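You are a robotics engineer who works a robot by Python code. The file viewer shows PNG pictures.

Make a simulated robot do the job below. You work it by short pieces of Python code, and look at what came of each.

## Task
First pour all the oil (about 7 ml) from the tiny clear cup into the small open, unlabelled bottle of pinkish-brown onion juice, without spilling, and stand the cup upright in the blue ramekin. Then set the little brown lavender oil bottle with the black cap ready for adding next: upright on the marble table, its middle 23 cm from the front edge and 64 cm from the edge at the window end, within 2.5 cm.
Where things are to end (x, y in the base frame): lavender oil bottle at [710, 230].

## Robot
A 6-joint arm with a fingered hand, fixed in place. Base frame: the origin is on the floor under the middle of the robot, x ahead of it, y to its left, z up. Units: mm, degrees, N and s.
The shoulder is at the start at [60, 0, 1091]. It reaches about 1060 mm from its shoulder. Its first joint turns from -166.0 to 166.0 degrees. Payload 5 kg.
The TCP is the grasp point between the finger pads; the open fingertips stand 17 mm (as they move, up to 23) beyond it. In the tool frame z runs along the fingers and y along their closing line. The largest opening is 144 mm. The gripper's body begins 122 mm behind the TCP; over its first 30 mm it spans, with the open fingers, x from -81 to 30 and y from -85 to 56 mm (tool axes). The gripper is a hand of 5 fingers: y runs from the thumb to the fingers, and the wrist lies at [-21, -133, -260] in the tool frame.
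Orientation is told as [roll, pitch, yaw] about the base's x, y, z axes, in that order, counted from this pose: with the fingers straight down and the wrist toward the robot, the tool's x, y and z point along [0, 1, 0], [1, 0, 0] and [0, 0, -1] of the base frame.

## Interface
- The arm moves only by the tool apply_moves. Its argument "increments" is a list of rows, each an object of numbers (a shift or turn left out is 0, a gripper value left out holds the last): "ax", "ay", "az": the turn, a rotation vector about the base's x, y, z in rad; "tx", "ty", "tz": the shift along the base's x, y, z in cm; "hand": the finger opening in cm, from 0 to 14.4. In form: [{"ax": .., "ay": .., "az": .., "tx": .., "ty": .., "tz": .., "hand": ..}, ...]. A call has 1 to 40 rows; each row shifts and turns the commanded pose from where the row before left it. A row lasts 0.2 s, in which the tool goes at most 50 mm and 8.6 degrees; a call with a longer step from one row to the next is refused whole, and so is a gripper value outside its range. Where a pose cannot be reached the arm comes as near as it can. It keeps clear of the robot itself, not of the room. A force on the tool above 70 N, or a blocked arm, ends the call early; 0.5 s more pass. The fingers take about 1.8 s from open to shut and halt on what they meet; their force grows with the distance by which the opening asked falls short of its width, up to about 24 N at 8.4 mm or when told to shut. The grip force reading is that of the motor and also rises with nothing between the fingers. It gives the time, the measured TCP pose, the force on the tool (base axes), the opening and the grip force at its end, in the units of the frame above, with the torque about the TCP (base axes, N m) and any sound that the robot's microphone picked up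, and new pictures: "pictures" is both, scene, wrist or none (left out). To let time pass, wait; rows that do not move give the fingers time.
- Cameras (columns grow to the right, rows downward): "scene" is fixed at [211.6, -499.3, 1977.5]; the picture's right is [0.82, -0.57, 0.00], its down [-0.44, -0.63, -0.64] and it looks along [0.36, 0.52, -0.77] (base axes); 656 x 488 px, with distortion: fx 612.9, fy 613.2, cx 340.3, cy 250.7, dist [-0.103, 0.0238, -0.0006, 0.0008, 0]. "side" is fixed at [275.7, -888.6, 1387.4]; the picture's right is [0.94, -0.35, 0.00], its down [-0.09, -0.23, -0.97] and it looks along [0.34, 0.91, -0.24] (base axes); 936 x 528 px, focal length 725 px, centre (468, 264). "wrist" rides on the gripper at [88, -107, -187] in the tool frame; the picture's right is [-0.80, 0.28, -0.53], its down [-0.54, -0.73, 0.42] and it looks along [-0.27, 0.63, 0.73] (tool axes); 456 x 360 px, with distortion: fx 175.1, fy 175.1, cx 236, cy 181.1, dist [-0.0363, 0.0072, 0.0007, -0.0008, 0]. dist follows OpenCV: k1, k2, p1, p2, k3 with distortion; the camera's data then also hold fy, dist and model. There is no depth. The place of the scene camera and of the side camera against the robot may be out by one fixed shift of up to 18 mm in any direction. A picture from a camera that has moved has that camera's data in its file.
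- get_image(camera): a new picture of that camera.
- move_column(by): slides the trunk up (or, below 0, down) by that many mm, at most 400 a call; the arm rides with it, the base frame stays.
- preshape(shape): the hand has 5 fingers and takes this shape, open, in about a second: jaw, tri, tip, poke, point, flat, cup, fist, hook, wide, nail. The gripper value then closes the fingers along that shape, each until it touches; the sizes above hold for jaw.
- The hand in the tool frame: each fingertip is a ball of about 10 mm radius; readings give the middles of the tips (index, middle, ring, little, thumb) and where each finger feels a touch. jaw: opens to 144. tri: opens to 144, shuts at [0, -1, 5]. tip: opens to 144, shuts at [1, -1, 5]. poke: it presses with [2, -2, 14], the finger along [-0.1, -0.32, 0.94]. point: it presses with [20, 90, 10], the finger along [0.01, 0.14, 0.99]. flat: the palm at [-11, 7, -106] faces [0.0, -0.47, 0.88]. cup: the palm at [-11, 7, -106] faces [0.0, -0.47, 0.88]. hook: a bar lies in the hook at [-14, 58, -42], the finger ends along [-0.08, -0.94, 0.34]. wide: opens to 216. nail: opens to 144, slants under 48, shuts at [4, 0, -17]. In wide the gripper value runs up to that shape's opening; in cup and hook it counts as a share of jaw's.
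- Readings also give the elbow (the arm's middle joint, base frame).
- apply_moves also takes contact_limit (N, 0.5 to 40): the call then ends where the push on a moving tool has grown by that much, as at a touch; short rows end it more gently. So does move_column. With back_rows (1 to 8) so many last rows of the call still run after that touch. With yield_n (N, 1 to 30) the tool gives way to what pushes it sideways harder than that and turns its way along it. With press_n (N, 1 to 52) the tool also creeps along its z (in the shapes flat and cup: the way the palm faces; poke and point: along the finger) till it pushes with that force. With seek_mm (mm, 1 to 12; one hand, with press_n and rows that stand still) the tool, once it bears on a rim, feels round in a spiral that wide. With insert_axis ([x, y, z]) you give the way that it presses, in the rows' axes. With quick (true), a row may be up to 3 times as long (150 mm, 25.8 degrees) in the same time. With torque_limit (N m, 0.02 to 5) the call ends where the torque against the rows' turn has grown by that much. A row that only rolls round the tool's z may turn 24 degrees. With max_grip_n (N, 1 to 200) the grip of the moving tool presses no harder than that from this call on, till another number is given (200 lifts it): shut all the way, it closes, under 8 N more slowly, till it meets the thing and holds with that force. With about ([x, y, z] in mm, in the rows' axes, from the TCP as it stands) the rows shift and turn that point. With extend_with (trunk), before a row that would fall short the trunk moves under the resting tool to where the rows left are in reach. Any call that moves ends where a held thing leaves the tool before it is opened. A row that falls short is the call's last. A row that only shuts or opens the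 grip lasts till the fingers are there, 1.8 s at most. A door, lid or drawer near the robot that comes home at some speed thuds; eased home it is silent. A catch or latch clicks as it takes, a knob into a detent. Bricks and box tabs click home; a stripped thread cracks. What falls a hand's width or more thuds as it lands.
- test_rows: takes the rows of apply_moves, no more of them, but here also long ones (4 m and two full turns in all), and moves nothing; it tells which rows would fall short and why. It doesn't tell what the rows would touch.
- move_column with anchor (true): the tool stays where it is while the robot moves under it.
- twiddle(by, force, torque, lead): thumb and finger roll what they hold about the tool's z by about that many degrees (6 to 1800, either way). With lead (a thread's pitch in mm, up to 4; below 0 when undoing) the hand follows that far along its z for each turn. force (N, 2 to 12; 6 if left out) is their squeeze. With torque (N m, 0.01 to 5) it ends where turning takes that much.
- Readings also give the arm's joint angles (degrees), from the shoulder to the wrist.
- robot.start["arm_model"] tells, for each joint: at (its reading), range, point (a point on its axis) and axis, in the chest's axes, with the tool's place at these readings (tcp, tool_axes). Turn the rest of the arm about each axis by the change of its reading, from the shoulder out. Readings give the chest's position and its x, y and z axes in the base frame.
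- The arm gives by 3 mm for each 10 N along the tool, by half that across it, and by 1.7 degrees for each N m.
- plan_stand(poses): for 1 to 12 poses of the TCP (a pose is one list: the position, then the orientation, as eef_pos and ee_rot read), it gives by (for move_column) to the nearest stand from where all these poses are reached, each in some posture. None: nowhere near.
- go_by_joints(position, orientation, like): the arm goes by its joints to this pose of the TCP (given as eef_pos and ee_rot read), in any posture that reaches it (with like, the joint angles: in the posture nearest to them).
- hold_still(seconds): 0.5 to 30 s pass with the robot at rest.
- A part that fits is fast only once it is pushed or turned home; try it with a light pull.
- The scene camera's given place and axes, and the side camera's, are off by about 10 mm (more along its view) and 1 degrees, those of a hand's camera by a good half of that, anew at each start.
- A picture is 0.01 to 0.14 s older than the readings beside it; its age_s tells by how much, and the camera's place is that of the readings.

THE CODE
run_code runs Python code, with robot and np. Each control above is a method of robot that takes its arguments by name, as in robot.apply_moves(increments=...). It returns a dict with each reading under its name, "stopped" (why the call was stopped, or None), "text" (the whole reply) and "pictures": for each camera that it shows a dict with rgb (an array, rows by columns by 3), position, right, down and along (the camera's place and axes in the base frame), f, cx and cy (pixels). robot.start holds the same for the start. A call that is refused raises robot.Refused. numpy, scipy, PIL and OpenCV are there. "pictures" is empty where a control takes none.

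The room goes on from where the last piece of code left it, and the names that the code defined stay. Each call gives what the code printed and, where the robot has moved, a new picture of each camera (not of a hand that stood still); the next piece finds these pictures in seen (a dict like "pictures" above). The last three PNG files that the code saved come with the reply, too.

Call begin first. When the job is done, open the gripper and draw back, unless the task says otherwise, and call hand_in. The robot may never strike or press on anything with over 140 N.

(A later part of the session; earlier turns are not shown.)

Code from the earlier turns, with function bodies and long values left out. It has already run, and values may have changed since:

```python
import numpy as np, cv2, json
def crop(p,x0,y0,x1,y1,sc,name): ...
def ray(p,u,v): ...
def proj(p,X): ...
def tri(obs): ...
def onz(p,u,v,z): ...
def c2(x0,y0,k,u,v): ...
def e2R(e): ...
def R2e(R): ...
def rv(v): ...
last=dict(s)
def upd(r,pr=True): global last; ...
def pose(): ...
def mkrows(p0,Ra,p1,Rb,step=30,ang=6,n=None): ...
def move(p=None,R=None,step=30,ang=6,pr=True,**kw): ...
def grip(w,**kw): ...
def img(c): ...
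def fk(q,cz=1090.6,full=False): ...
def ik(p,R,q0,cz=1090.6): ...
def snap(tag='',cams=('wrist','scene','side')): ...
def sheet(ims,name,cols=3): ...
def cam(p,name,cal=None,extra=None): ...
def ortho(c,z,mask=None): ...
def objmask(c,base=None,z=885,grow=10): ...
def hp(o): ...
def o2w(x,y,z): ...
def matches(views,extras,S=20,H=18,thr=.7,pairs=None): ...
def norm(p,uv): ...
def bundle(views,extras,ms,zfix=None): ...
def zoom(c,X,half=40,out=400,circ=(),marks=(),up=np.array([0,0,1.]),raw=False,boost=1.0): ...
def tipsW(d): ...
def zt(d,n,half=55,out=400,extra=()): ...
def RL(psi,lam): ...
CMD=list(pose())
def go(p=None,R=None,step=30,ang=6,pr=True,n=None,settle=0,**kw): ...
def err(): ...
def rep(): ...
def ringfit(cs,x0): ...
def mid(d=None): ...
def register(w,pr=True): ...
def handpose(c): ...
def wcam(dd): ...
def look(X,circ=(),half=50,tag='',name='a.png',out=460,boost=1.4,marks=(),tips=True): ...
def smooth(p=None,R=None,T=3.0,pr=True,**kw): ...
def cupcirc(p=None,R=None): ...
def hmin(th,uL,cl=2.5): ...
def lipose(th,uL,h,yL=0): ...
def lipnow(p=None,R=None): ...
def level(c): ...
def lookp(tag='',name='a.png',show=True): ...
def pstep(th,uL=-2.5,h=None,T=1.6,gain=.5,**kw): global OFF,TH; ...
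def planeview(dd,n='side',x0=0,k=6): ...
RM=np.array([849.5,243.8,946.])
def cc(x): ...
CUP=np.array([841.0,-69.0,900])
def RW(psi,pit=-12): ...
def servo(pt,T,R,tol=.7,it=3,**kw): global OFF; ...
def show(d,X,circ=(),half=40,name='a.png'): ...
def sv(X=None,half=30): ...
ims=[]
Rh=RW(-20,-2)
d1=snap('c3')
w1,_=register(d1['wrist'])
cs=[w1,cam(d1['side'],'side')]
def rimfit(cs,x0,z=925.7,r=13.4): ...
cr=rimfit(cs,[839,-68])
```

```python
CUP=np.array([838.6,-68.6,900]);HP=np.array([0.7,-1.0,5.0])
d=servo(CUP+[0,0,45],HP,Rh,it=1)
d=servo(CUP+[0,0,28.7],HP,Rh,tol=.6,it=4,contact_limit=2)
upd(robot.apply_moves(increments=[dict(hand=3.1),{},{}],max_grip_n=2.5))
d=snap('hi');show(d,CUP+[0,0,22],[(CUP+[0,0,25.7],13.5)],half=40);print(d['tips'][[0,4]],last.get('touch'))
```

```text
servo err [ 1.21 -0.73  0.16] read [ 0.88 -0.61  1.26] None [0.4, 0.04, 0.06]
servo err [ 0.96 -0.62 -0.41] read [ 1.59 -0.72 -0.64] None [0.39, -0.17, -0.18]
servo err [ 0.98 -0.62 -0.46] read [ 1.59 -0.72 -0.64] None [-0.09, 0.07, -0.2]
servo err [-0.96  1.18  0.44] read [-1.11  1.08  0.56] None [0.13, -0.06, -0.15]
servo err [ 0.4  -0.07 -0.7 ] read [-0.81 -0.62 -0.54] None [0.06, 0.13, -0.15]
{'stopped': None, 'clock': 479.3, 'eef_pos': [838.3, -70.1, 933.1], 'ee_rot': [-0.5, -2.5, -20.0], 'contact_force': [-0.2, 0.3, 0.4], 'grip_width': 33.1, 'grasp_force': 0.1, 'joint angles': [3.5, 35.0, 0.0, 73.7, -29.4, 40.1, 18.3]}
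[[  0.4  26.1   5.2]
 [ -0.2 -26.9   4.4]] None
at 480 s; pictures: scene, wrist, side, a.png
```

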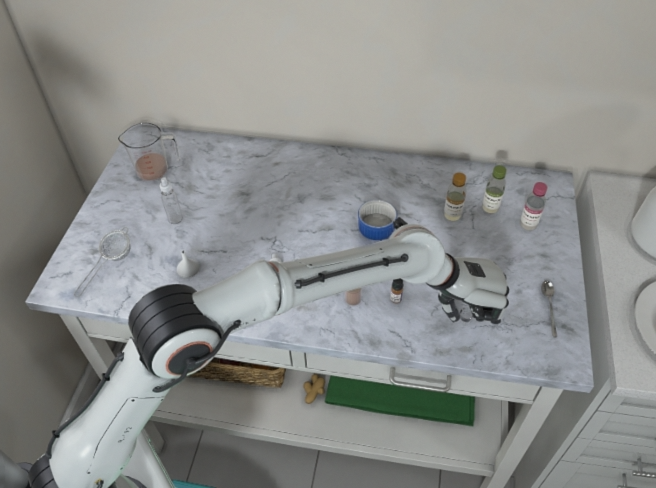

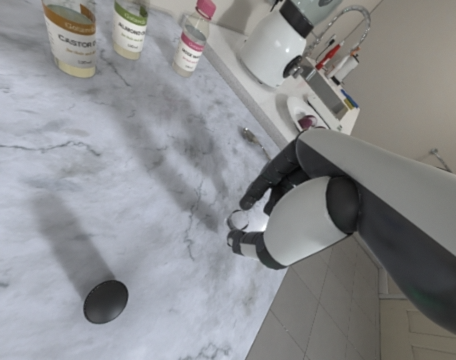

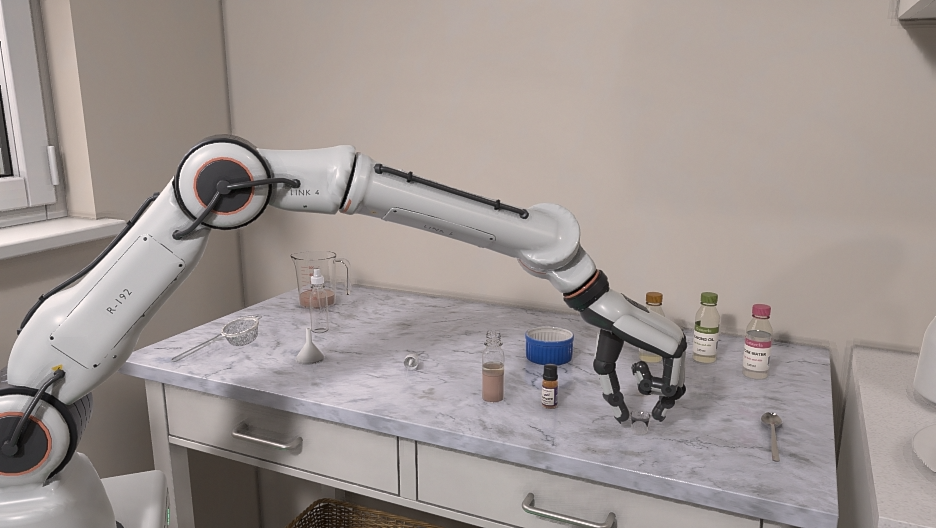

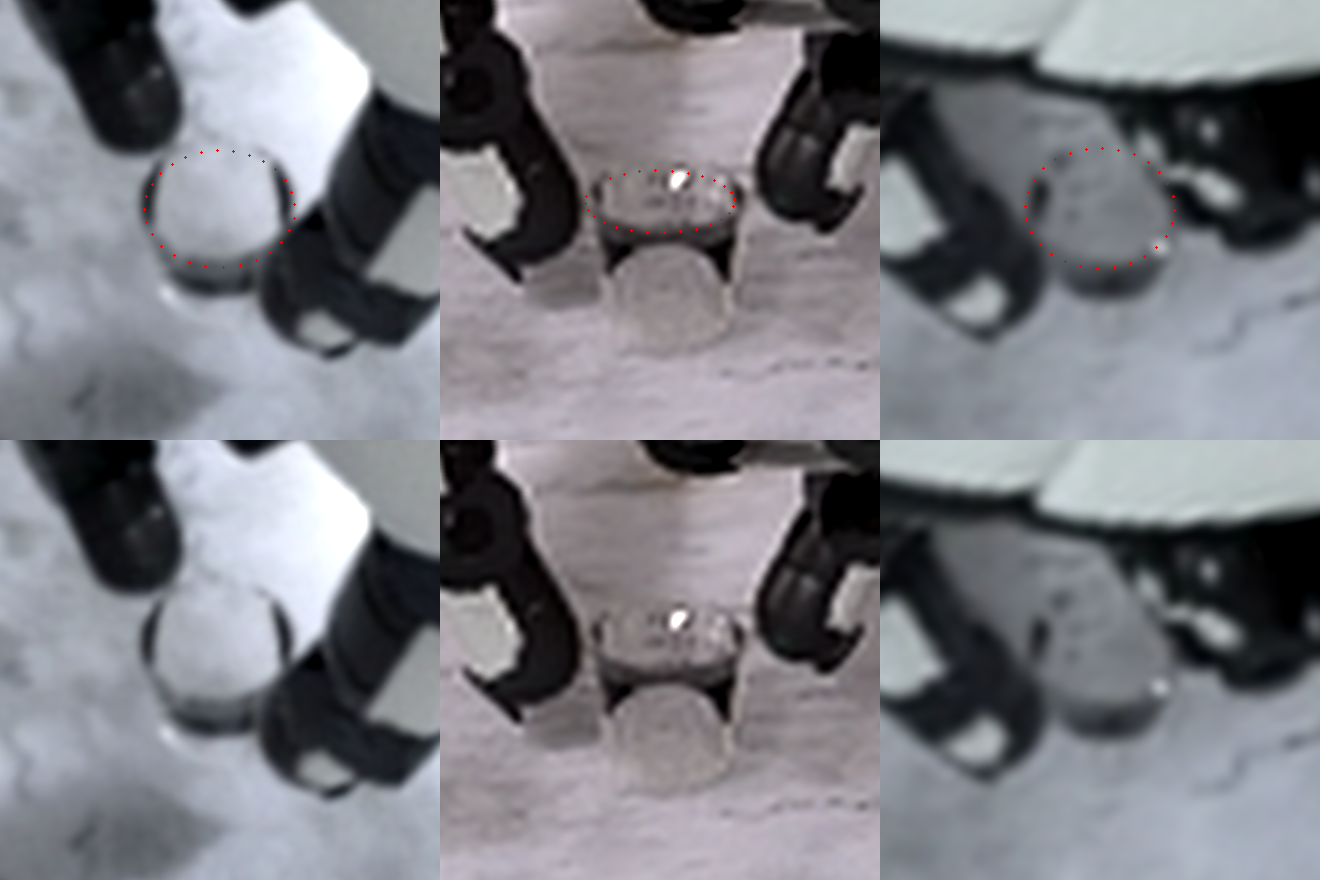

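```python
def sv(X=None,half=40): return zoom(cam(img('side'),'side'),CUP+[0,0,22] if X is None else X,half,440,circ=[(CUP+[0,0,25.7],13.5),(CUP,10.7)],boost=1.4)
r=upd(robot.apply_moves(increments=[dict(hand=0),{},{},{}],max_grip_n=2.5));print(r.get('touch'),r['fingertips'][0],r['fingertips'][4],r.get('mean force'))
ims=[sv()]
r=go(CMD[0]+[0,0,4],step=1,settle=2);print(r.get('touch'));ims.append(sv())
for k in range(4):
    r=upd(robot.hold_still(seconds=6),False);print(r['grip_width'],r['grasp_force'],r.get('touch'),r['fingertips'][0],r['fingertips'][4]);ims.append(sv())
sheet(ims,'a.png')
```

```text
{'stopped': None, 'clock': 481.0, 'eef_pos': [838.3, -70.1, 933.3], 'ee_rot': [-0.5, -2.5, -20.0], 'contact_force': [-0.2, 0.5, -0.1], 'grip_width': 24.8, 'grasp_force': 2.5, 'joint angles': [3.5, 35.0, 0.0, 73.7, -29.5, 40.1, 18.3]}
[[0.0, 14.5, 8.1], None, None, None, [1.0, -14.4, 5.9]] [-0.2, 21.8, 5.8] [-0.6, -23.6, 3.3] [-0.23, 0.09, 0.14]
None p [837.0, -70.2, 937.5] err [ 0.49 -2.7  -1.09] [-0.64 -0.3  -0.02] F [-0.2, -0.1, -0.2] g 25.0 2.1 q [3.6, 34.7, 0.0, 73.6, -29.3, 40.5, 17.7] cz 1015.8
[[-0.4, 13.9, 8.0], None, None, None, [1.2, -14.4, 5.5]]
25.0 2.7 [[0.6, 13.7, 8.0], None, None, None, [1.0, -13.7, 5.6]] [-0.2, 21.8, 5.8] [-0.6, -23.6, 3.3]
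25.0 2.4 [[0.4, 14.0, 8.3], None, None, None, [1.3, -13.9, 5.0]] [-0.2, 21.8, 5.8] [-0.6, -23.6, 3.3]
25.0 2.7 [[0.4, 14.4, 8.1], None, None, None, [1.3, -14.1, 5.5]] [-0.2, 21.8, 5.8] [-0.6, -23.6, 3.3]
25.0 2.0 [[-0.2, 13.8, 7.7], None, None, None, [1.1, -14.1, 5.9]] [-0.2, 21.8, 5.8] [-0.6, -23.6, 3.3]
at 506 s; pictures: scene, wrist, side, a.png
```

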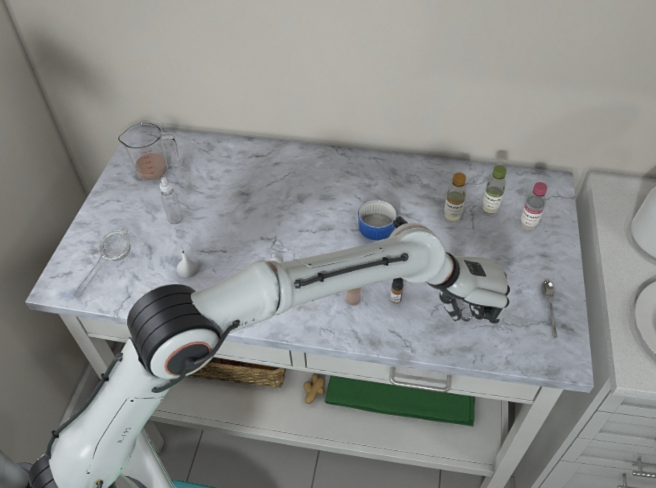

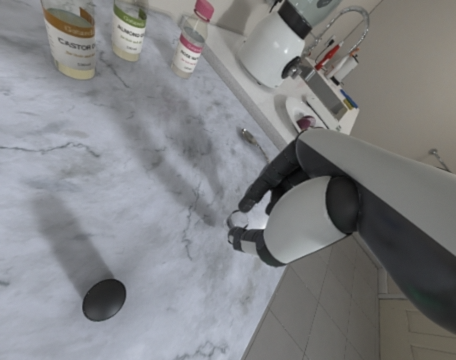

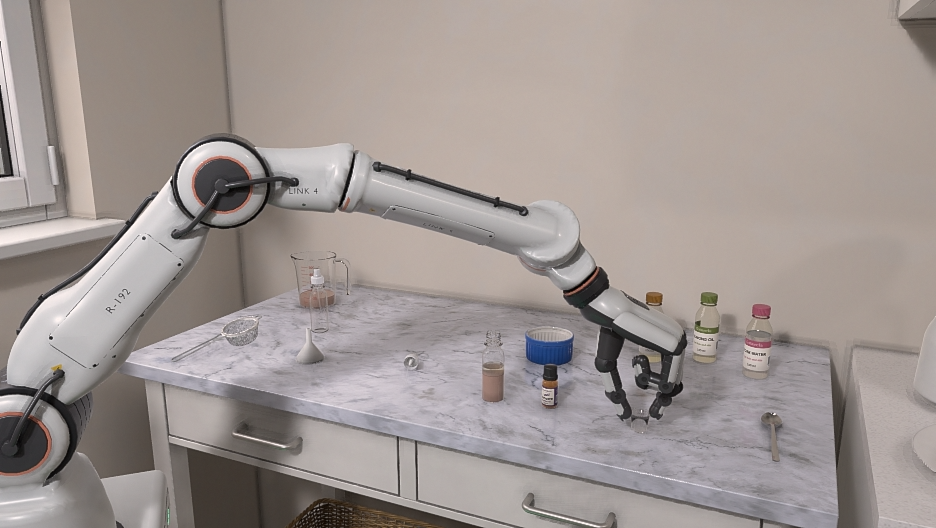

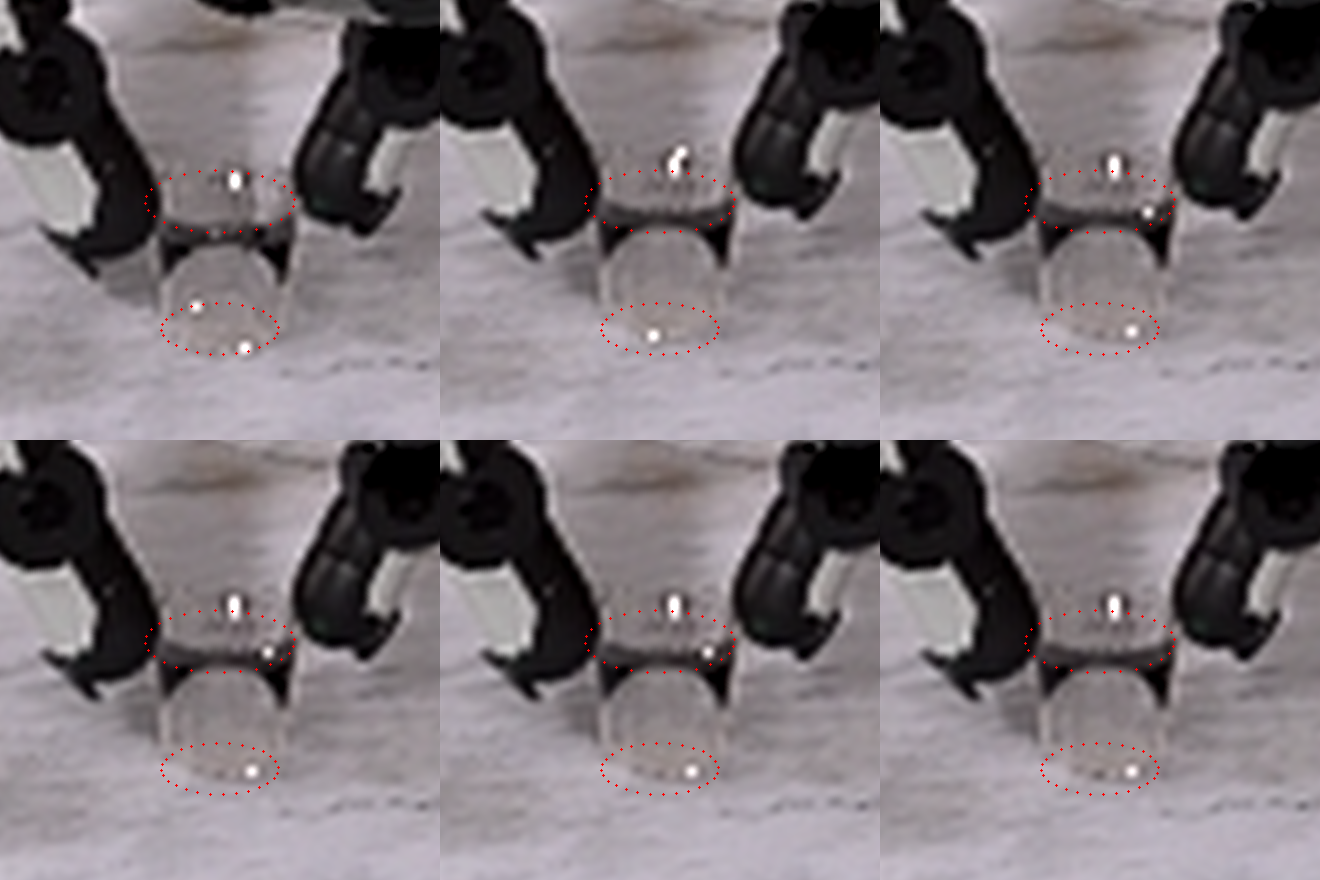

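```python
r=go(CMD[0]+[0,0,-3.8],step=1,settle=3);print(r.get('mean force'))
upd(robot.apply_moves(increments=[dict(hand=3.2),{},{}]));ims=[sv()]
d=snap('hi');c=register(d['wrist'])[0];cr=rimfit([c,cam(d['side'],'side')],CUP);print(cr)
CUP=np.array([839.3,-69.0,900])
d=servo(CUP+[0,0,30.6],HP,Rh,tol=.7,it=3,contact_limit=2)
r=upd(robot.apply_moves(increments=[dict(hand=0),{},{},{}],max_grip_n=2.2));print(r.get('touch'),r['fingertips'][0],r['fingertips'][4],r.get('mean force'))
dH=snap('hi');dH['reg']=register(dH['wrist'])[0];pH,RH=handpose(dH['reg']);print(pH)
ims.append(sv())
r=go(CMD[0]+[0,0,3.5],step=1,settle=2);print(r.get('touch'));ims.append(sv())
for k in range(3):
    r=upd(robot.hold_still(seconds=8),False);print(r['grip_width'],r['grasp_force'],r.get('touch'),r['fingertips'][0],r['fingertips'][4]);ims.append(sv())
sheet(ims,'a.png')
```

```text
None p [838.3, -69.3, 933.5] err [ 1.79 -1.8  -1.29] [-0.64 -0.3  -0.02] F [-0.2, 0.0, 0.3] g 25.0 2.6 q [3.5, 35.0, 0.0, 73.6, -29.4, 40.3, 18.1] cz 1015.8
[0.43, -0.09, -0.22]
{'stopped': None, 'clock': 509.4, 'eef_pos': [838.3, -69.3, 933.5], 'ee_rot': [-0.5, -2.5, -20.0], 'contact_force': [-0.7, -0.1, 0.7], 'grip_width': 31.6, 'grasp_force': 0.1, 'joint angles': [3.5, 35.0, 0.0, 73.6, -29.4, 40.3, 18.1]}
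reg 243 0.26 [-0.1   0.72  0.22  0.04  0.07 -0.04]
[839.45 -69.03 924.87  13.3 ]
servo err [ 0.05 -0.42  1.88] read [-0.41 -0.82  0.06] None [0.02, -0.24, 0.28]
servo err [-0.38 -0.39  1.05] read [-1.61 -2.02  0.36] None [0.05, 0.02, -0.05]
servo err [-0.21  0.39 -0.02] read [-1.01 -0.02 -1.14] None [-0.1, -0.06, -0.24]
{'stopped': None, 'clock': 515.2, 'eef_pos': [837.9, -68.8, 936.3], 'ee_rot': [-0.4, -2.4, -20.0], 'contact_force': [0.3, 0.9, 1.8], 'grip_width': 20.7, 'grasp_force': 2.5, 'joint angles': [3.5, 34.9, 0.0, 73.4, -29.4, 40.5, 18.0]}
[[0.0, 14.0, 11.2], None, None, None, [1.3, -15.0, 8.8]] [1.4, 19.3, 5.3] [0.1, -23.3, 3.6] [0.13, -0.01, 0.77]
reg 251 0.27 [ 1.45 -0.28 -0.56  0.03  0.02 -0.09]
[839.6  -69.44 936.33]
None p [839.0, -70.0, 940.0] err [ 1.84 -2.72  1.57] [-0.64 -0.3  -0.02] F [0.8, -0.7, 1.8] g 15.6 2.5 q [3.5, 34.8, 0.0, 73.2, -29.4, 40.9, 17.7] cz 1015.8
[[1.0, 13.3, 14.0], None, None, None, [1.3, -14.9, 13.0]]
11.6 1.9 [[1.1, 9.7, 13.3], None, None, None, [0.8, -13.7, 13.1]] [2.8, 12.1, 5.6] [0.0, -17.2, 2.7]
11.6 2.0 [[1.8, 9.7, 14.1], None, None, None, [-0.6, -13.3, 13.2]] [2.8, 12.1, 5.6] [0.0, -17.2, 2.7]
11.6 2.3 [[2.0, 9.7, 13.4], None, None, None, [0.3, -13.3, 13.1]] [2.8, 12.1, 5.6] [0.0, -17.2, 2.7]
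at 541 s; pictures: scene, wrist, side, a.png
```

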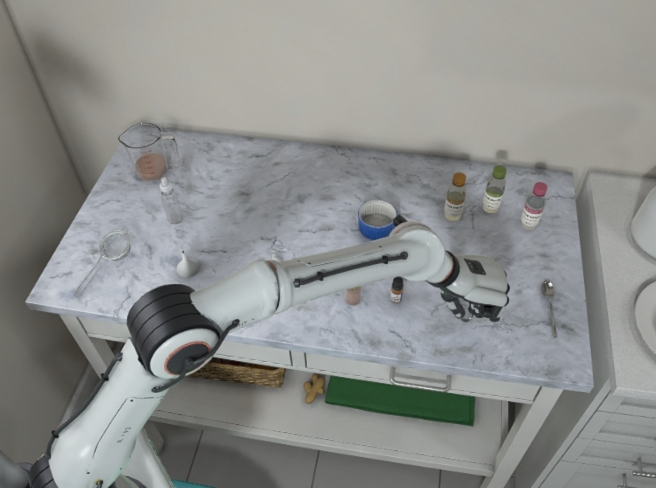

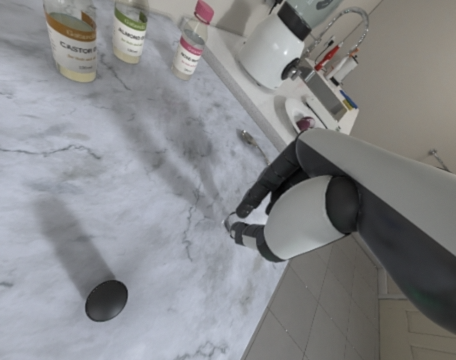

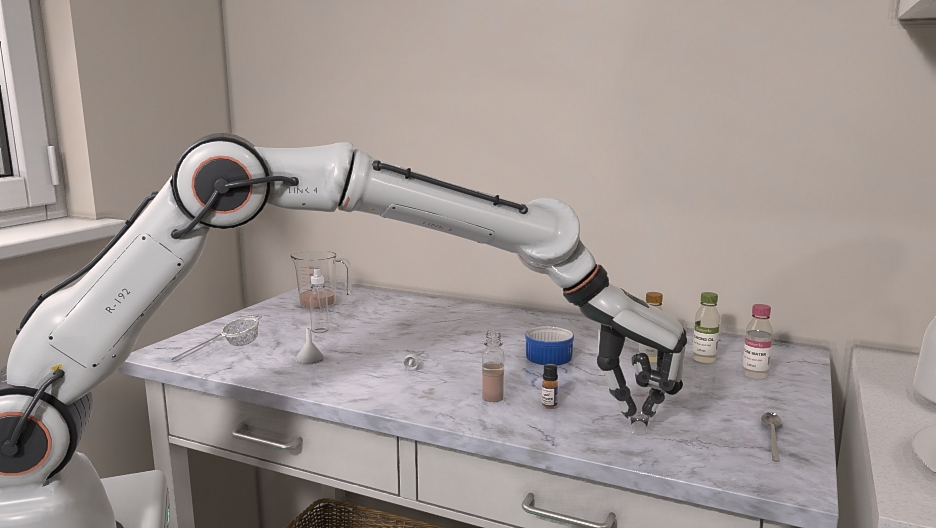

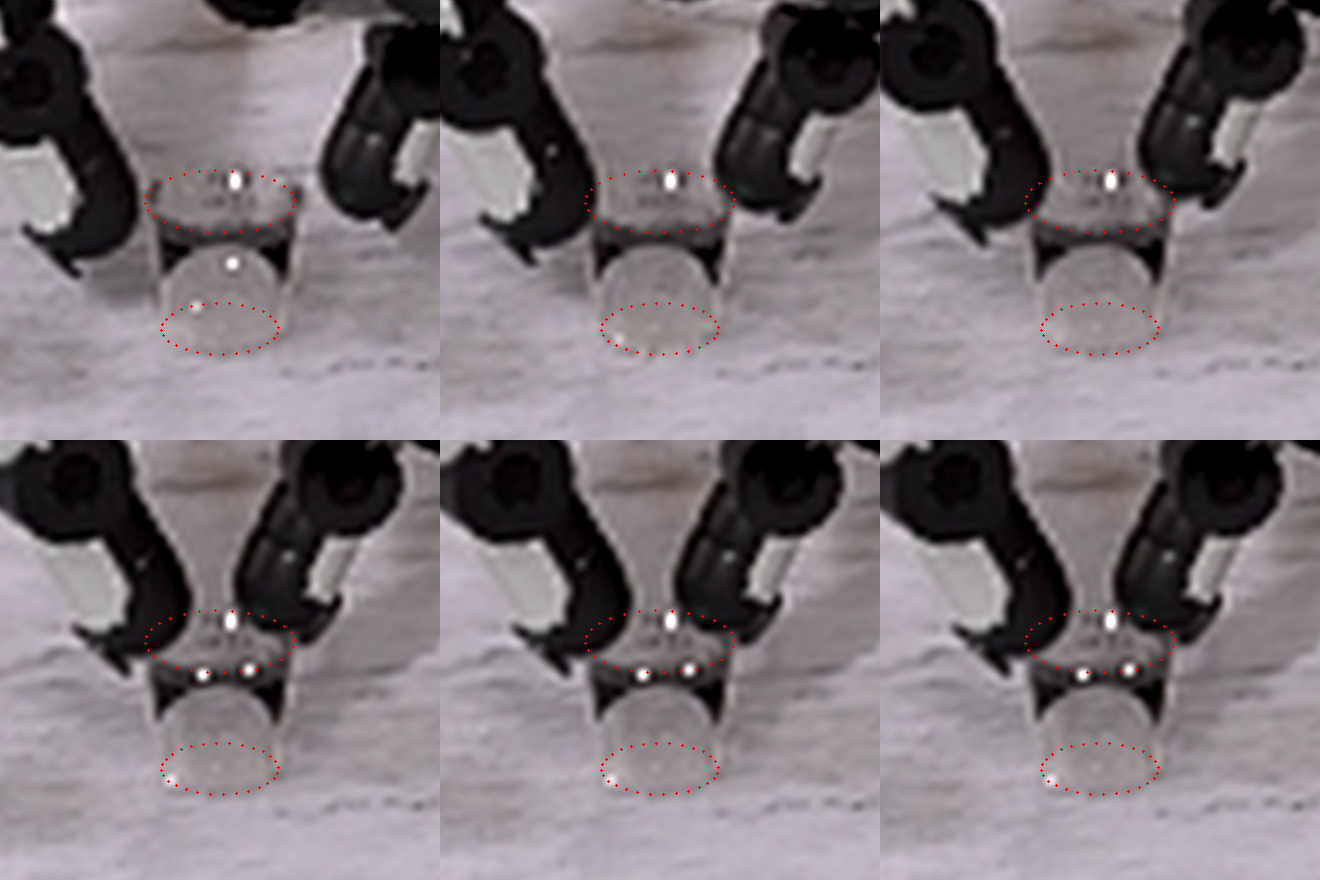

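```python
r=upd(robot.hold_still(seconds=1),False);print(r['mean force'],r['eef_pos'])
ims=[]
r=upd(robot.apply_moves(increments=[dict(hand=0),{},{},{},{}],max_grip_n=3.5),False);print(r['grip_width'],r['grasp_force'],r.get('touch'),r['fingertips'][0],r['fingertips'][4],r.get('mean force'));ims.append(sv(half=30))
for k in range(2):
    r=go(CMD[0]+[0,0,.6],settle=6,pr=False);print(r['eef_pos'],r['grip_width'],r['grasp_force'],r.get('touch'),r['fingertips'][0],r['fingertips'][4],r.get('mean force'));ims.append(sv(half=30))
    if r['grip_width']<5: break
sheet(ims,'a.png')
```

```text
[0.33, 0.08, 3.22] [837.9, -70.3, 940.1]
10.6 4.0 [[-0.2, 11.0, 15.0], None, None, None, [-0.1, -13.7, 13.2]] [2.0, 10.9, 4.6] [0.4, -15.1, 2.4] [0.54, -0.16, 3.35]
[837.9, -69.5, 941.1] 10.1 4.0 [[0.5, 10.8, 15.3], None, None, None, [0.1, -14.2, 13.3]] [2.0, 10.9, 4.6] [0.4, -15.1, 2.4] [0.28, 0.09, 2.71]
[839.0, -69.1, 941.2] 9.2 3.1 [[0.3, 8.9, 15.4], None, None, None, [-0.8, -14.1, 13.3]] [2.3, 9.7, 4.2] [0.2, -14.5, 1.9] [0.3, -0.03, 1.28]
at 547 s; pictures: scene, wrist, side, a.png
```

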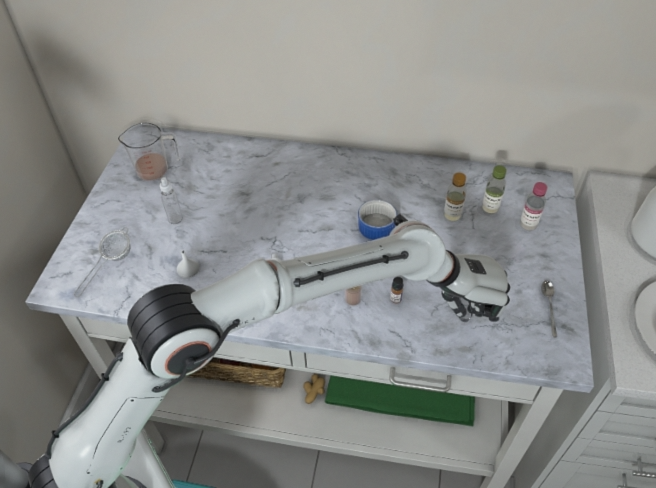

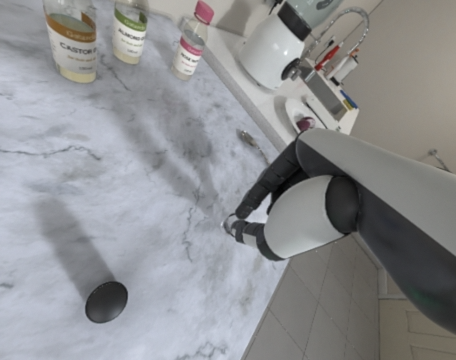

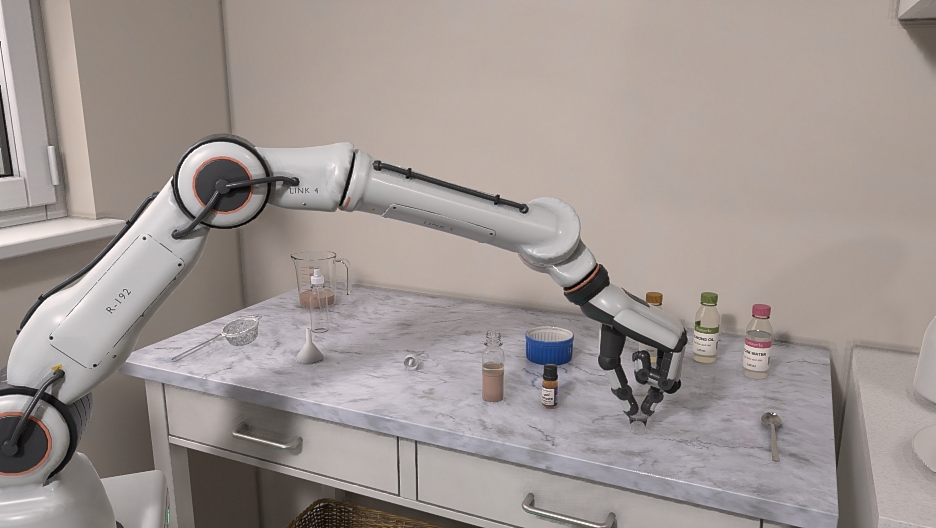

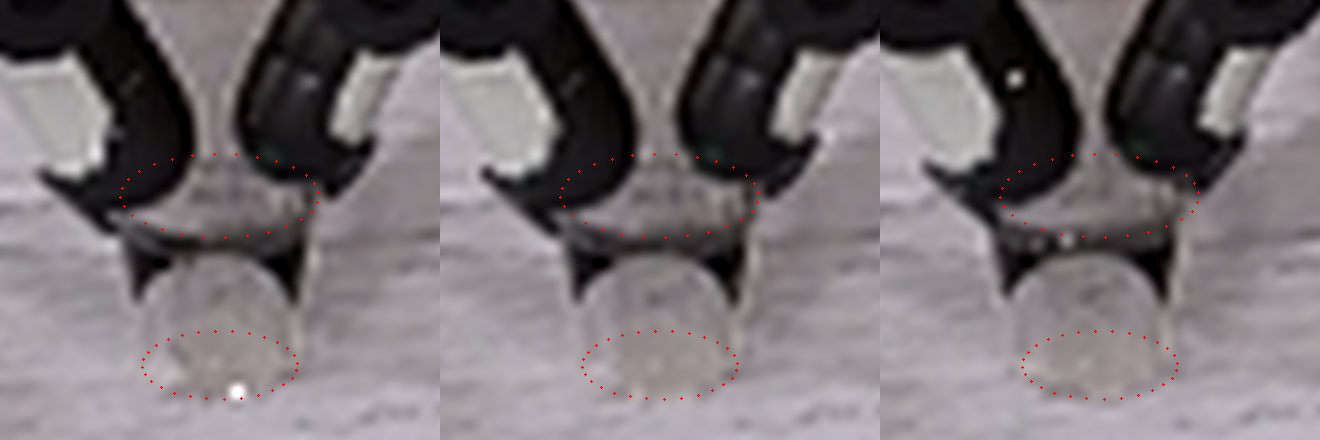

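```python
ims=[]
for dz in (.6,.8,3):
    r=go(CMD[0]+[0,0,dz],step=.8,settle=5,pr=False);print(r['stopped'],r['eef_pos'],r['grip_width'],r['grasp_force'],r.get('touch'),r['fingertips'][0],r['fingertips'][4],r.get('mean force'));ims.append(sv(half=30))
    if r['grip_width']<2: break
else:
  for k in range(3):
    r=upd(robot.hold_still(seconds=8),False);print(r['grip_width'],r['grasp_force'],r.get('touch'),r['fingertips'][0],r['fingertips'][4]);ims.append(sv(half=30))
sheet(ims,'a.png')
```

```text
None [838.8, -69.1, 941.1] 9.2 3.8 [[2.0, 9.2, 15.2], None, None, None, [0.1, -14.0, 13.1]] [2.3, 9.7, 4.2] [0.2, -14.5, 1.9] [0.5, -0.26, 2.4]
None [838.8, -69.1, 941.1] 9.2 4.1 [[1.4, 8.8, 15.1], None, None, None, [0.2, -14.5, 12.8]] [2.3, 9.7, 4.2] [0.2, -14.5, 1.9] [0.52, 0.03, 2.43]
None [839.2, -69.0, 943.4] 7.4 3.2 [[-1.1, 10.5, 16.5], None, None, None, [-3.8, -16.4, 15.5]] [2.1, 8.7, 5.8] [0.2, -14.5, 1.9] [-0.21, 0.12, 0.06]
7.4 3.3 [[-1.1, 10.1, 15.1], None, None, None, [-3.5, -16.0, 16.1]] [2.1, 8.7, 5.8] [0.2, -14.5, 1.9]
7.4 2.5 [[-1.1, 10.2, 15.5], None, None, None, [-3.6, -16.6, 16.5]] [2.1, 8.7, 5.8] [0.2, -14.5, 1.9]
7.4 3.1 [[-0.6, 10.5, 15.5], None, None, None, [-3.7, -16.2, 15.4]] [2.1, 8.7, 5.8] [0.2, -14.5, 1.9]
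at 575 s; pictures: scene, wrist, side, a.png
```

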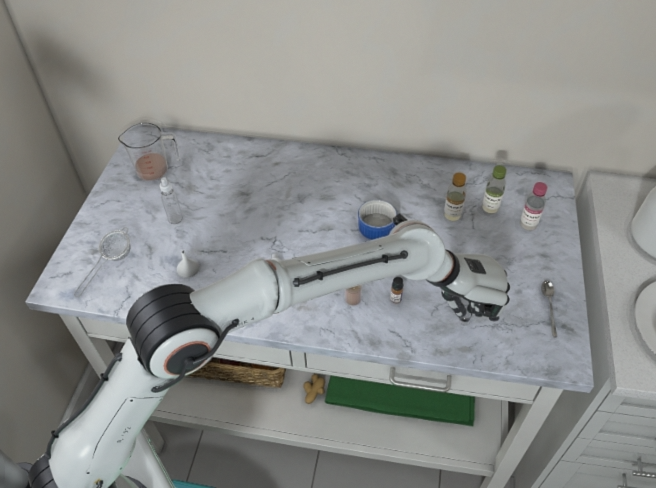

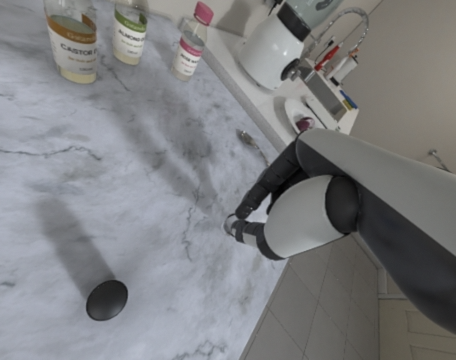

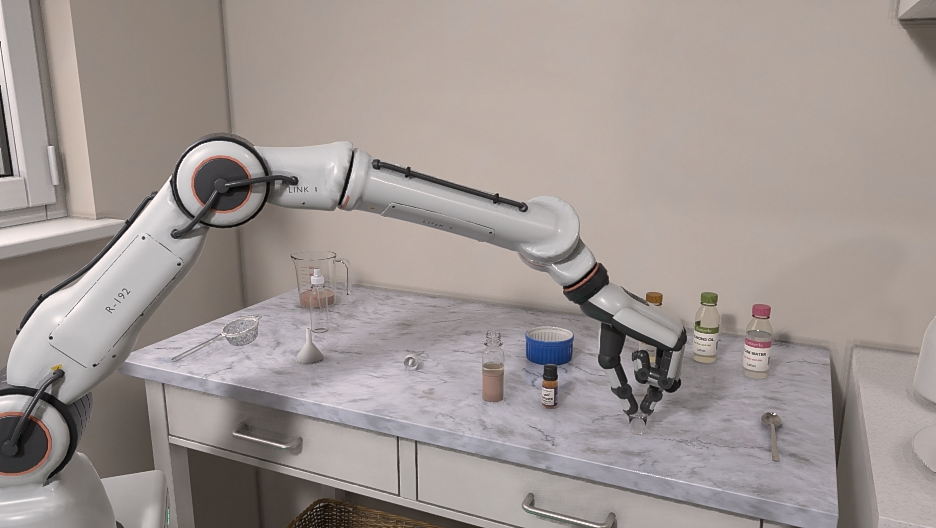

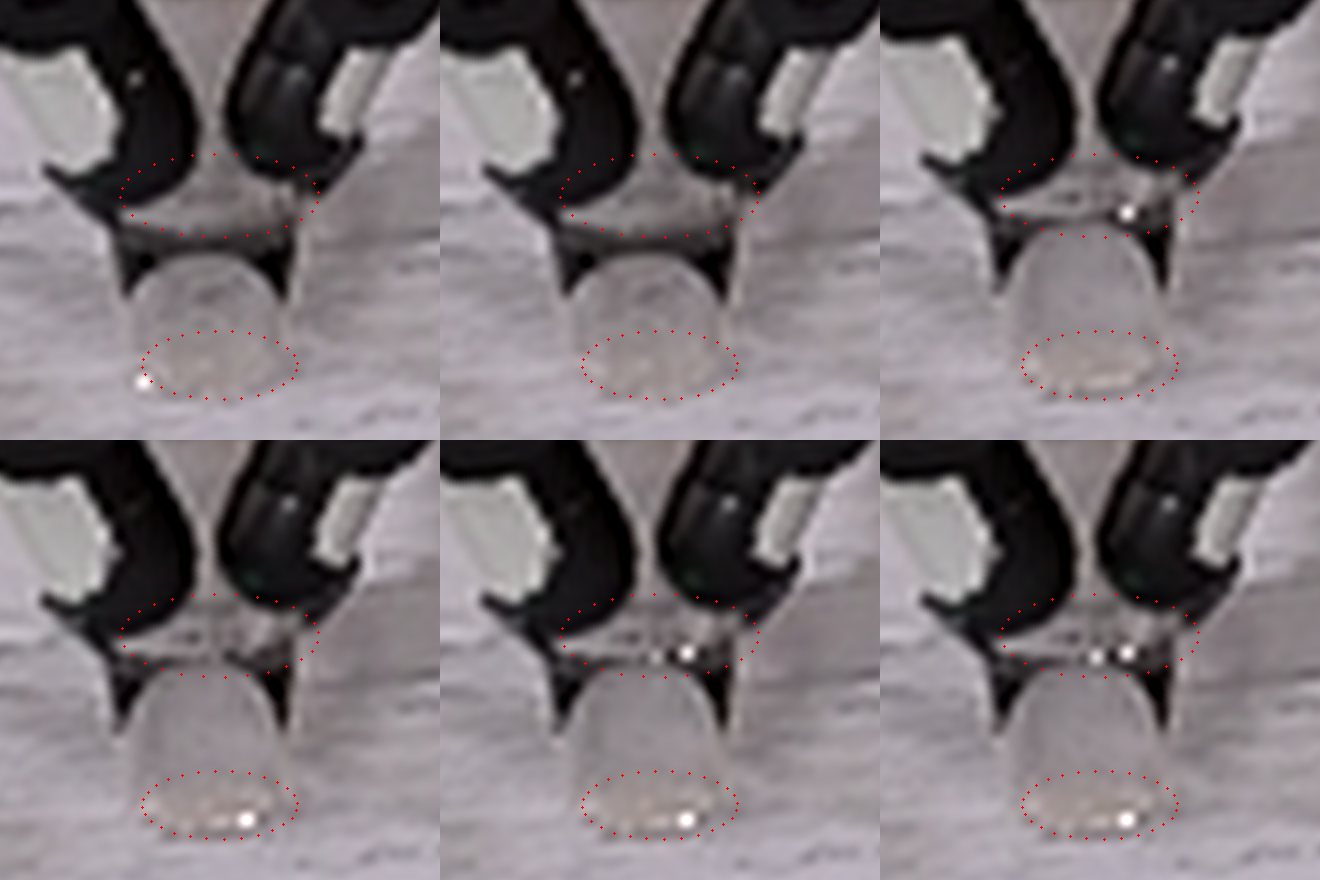

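```python
r=smooth(CMD[0]+[0,0,6],T=1.6);print(r.get('touch'))
d=snap('nail');d['reg']=register(d['wrist'])[0];p,R=handpose(d['reg'])
NC_T=np.array([-1.5,-2.9,14.8]);print(p+R@NC_T)
show(d,p+R@NC_T-[0,0,8],[(p+R@NC_T,13.5),(p+R@NC_T-[0,0,25.7],10.7)],half=30)
```

```text
None p [838.6, -68.5, 949.2] err [ 1.44 -1.22 -0.83] [-0.51 -0.24 -0.02] F [0.2, -0.1, 0.1] g 7.4 2.8 q [3.4, 34.4, 0.0, 72.4, -29.3, 42.3, 16.7] cz 1015.8
[[-0.7, 10.3, 15.7], None, None, None, [-3.6, -16.0, 16.4]]
reg 264 0.26 [ 0.18  0.16  0.34 -0.01  0.02 -0.02]
[836.68 -69.05 934.45]
at 578 s; pictures: scene, wrist, side, a.png
```

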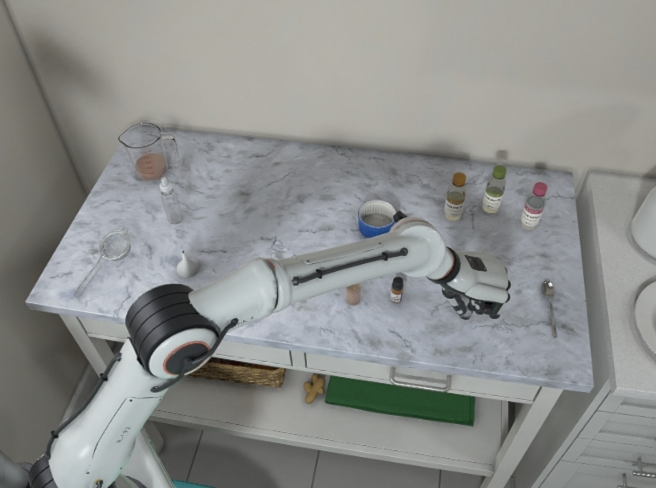

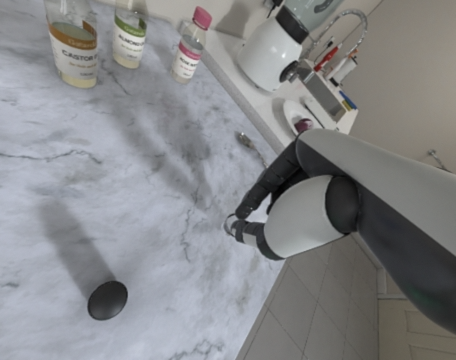

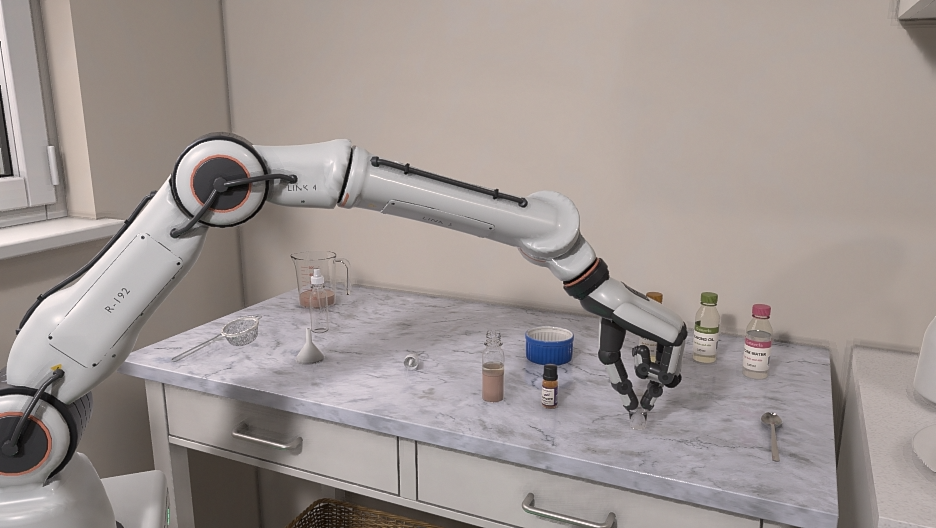

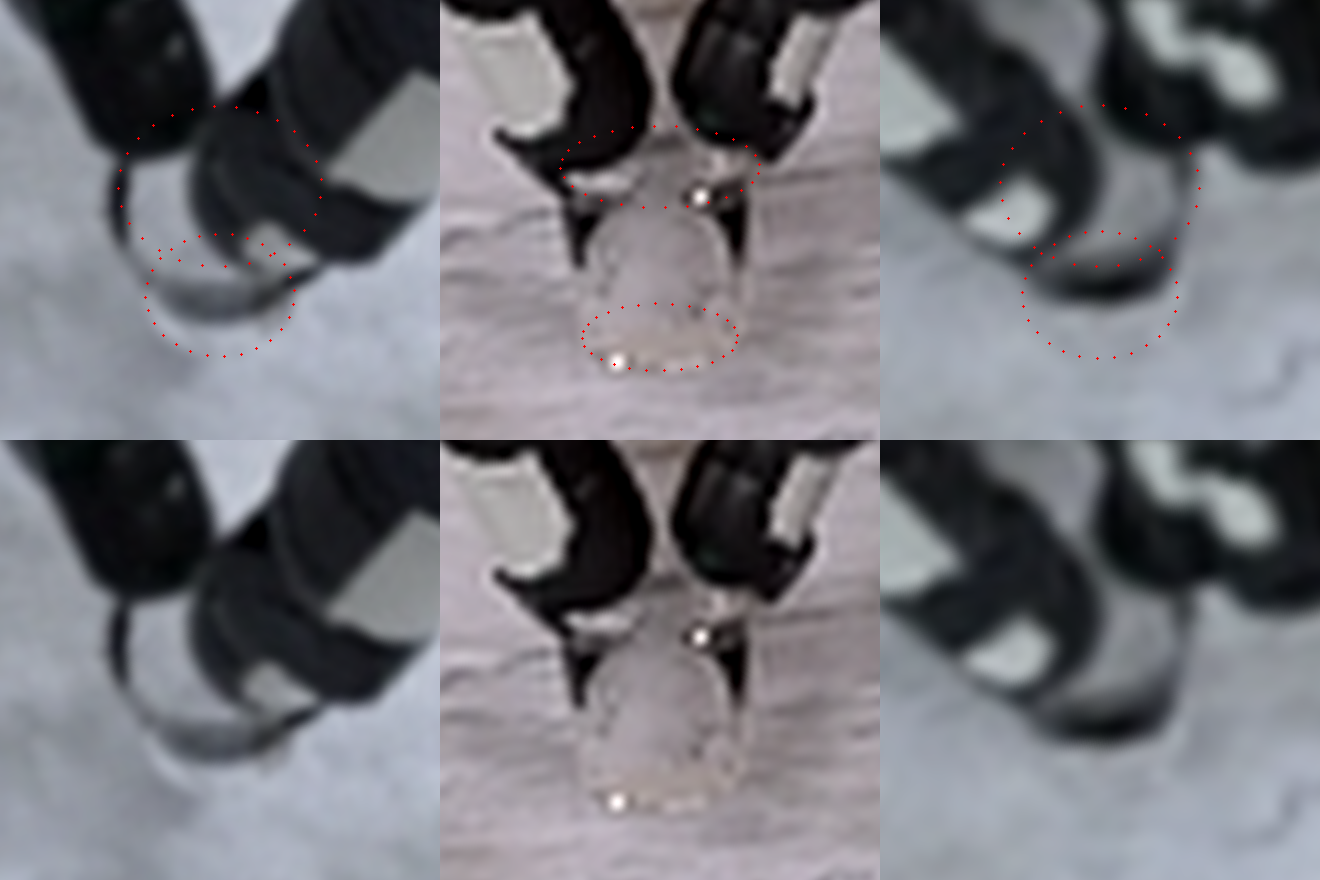

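```python
print(ik(np.array([860,155,950.]),Rh,last['joint angles'],1016),ik(np.array([850,244,947.]),Rh,last['joint angles'],1016))
r=smooth([860,155,CMD[0][2]+1],T=7);print(r.get('touch'))
d=snap('nail');d['reg']=register(d['wrist'])[0];p,R=handpose(d['reg']);print(p+R@NC_T)
show(d,p+R@NC_T-[0,0,8]+[0,25,0],[(p+R@NC_T,13.5),(p+R@NC_T-[0,0,25.7],10.7),(RM,41)],half=70)
```

```text
(array([-15.59,  44.02,   0.  ,  56.76, -44.23,  57.97,  33.15]), np.float64(3.3090264648261134e-13)) (array([-22.8 ,  48.93,   0.  ,  48.89, -48.95,  65.36,  36.75]), np.float64(2.17639061641998e-13))
None p [861.8, 152.2, 950.6] err [ 1.8  -2.8  -0.43] [-0.51 -0.24 -0.02] F [-0.1, -0.1, 0.3] g 7.4 3.1 q [-15.6, 43.5, 0.0, 57.3, -44.9, 57.7, 33.5] cz 1015.8
[[-1.4, 10.8, 16.2], None, None, None, [-4.0, -15.6, 15.1]]
reg 53 0.4 [ 0.78 -0.15 -0.23 -0.02 -0.09  0.04]
[859.31 152.12 935.74]
at 586 s; pictures: scene, wrist, side, a.png
```

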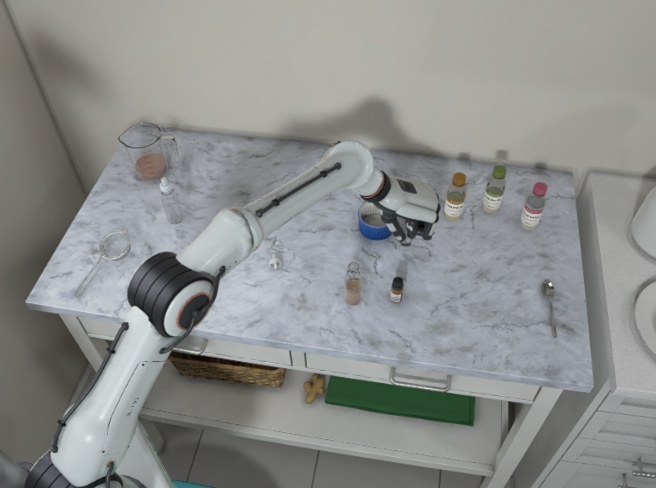

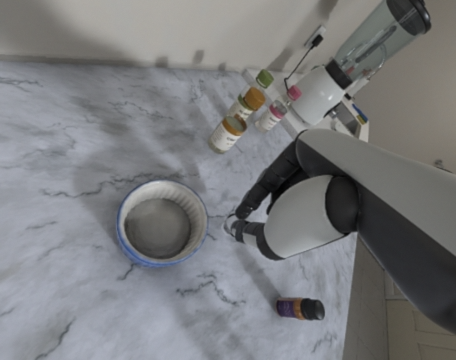

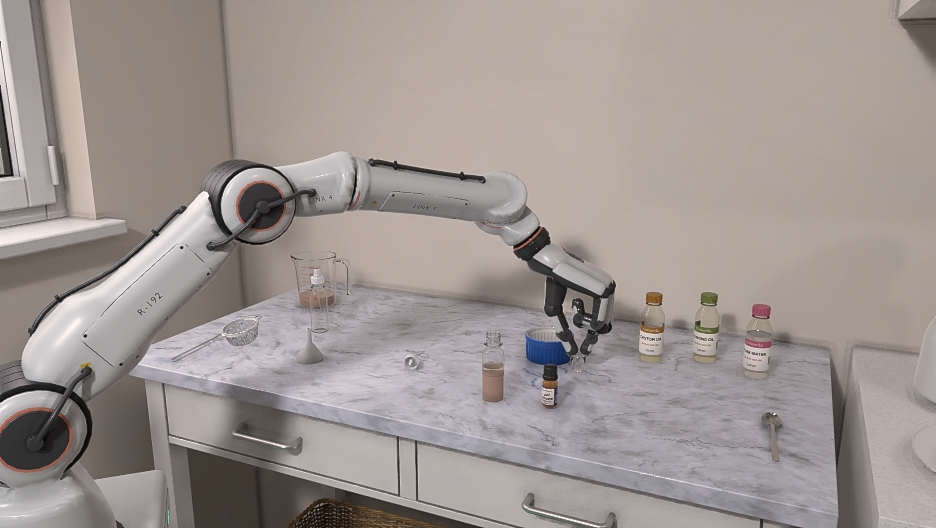

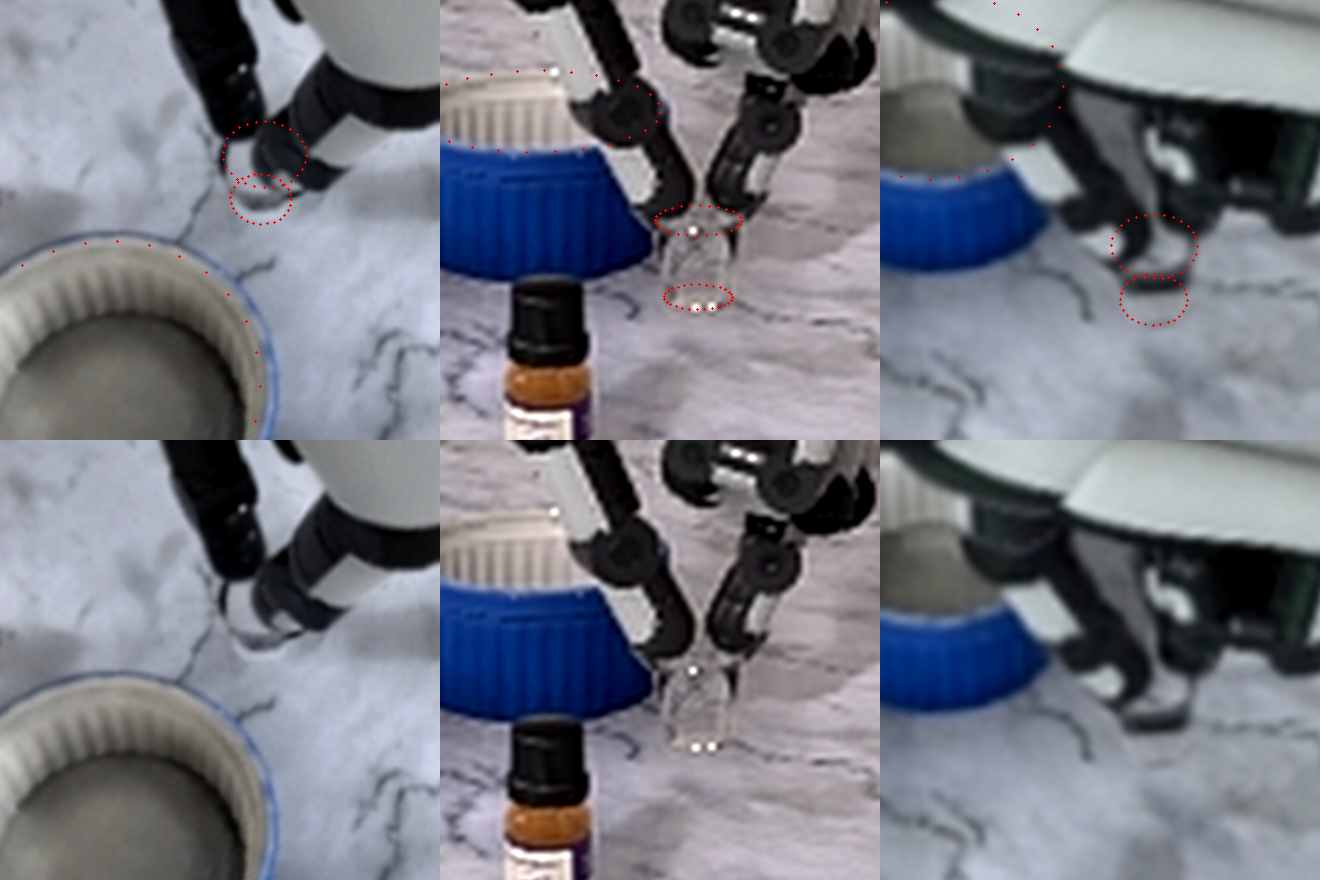

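```python
E=err()[0]
smooth(CMD[0]+[0,0,46],T=2.4)
tgt=np.r_[RM[:2],0]-Rh@NC_T-E;
smooth([tgt[0],tgt[1],CMD[0][2]],T=3.2);print(last.get('touch'))
smooth(CMD[0]+[0,0,-44],T=3.2);print(last.get('touch'))
d=snap('nail');p,R=pose();print(p+R@NC_T);d['reg']=wcam(d)
show(d,np.r_[RM[:2],930],[(p+R@NC_T,13.5),(p+R@NC_T-[0,0,25.7],10.7),(RM,41)],half=60)
```

```text
None p [860.8, 153.3, 998.4] err [ 0.8  -1.7   1.37] [-0.51 -0.24 -0.02] F [-0.5, 0.7, 0.3] g 7.4 3.1 q [-15.6, 43.1, 0.0, 51.5, -44.7, 64.4, 27.8] cz 1015.8
None p [852.1, 245.1, 996.9] err [ 1.65 -2.19 -0.13] [-0.61 -0.2  -0.02] F [0.7, 0.5, 0.2] g 7.4 3.3 q [-23.0, 49.0, 0.0, 41.6, -50.0, 73.0, 30.3] cz 1015.8
[[-0.2, 11.3, 16.2], None, None, None, [-2.7, -15.7, 16.4]]
None p [851.6, 245.4, 952.6] err [ 1.15 -1.89 -0.43] [-0.51 -0.24 -0.02] F [-1.5, -0.1, -0.5] g 7.4 3.1 q [-23.0, 48.8, 0.0, 48.2, -49.7, 66.3, 36.3] cz 1015.8
[[-1.2, 10.7, 15.5], None, None, None, [-3.5, -15.8, 16.1]]
[848.81 244.77 937.9 ]
at 596 s; pictures: scene, wrist, side, a.png
```

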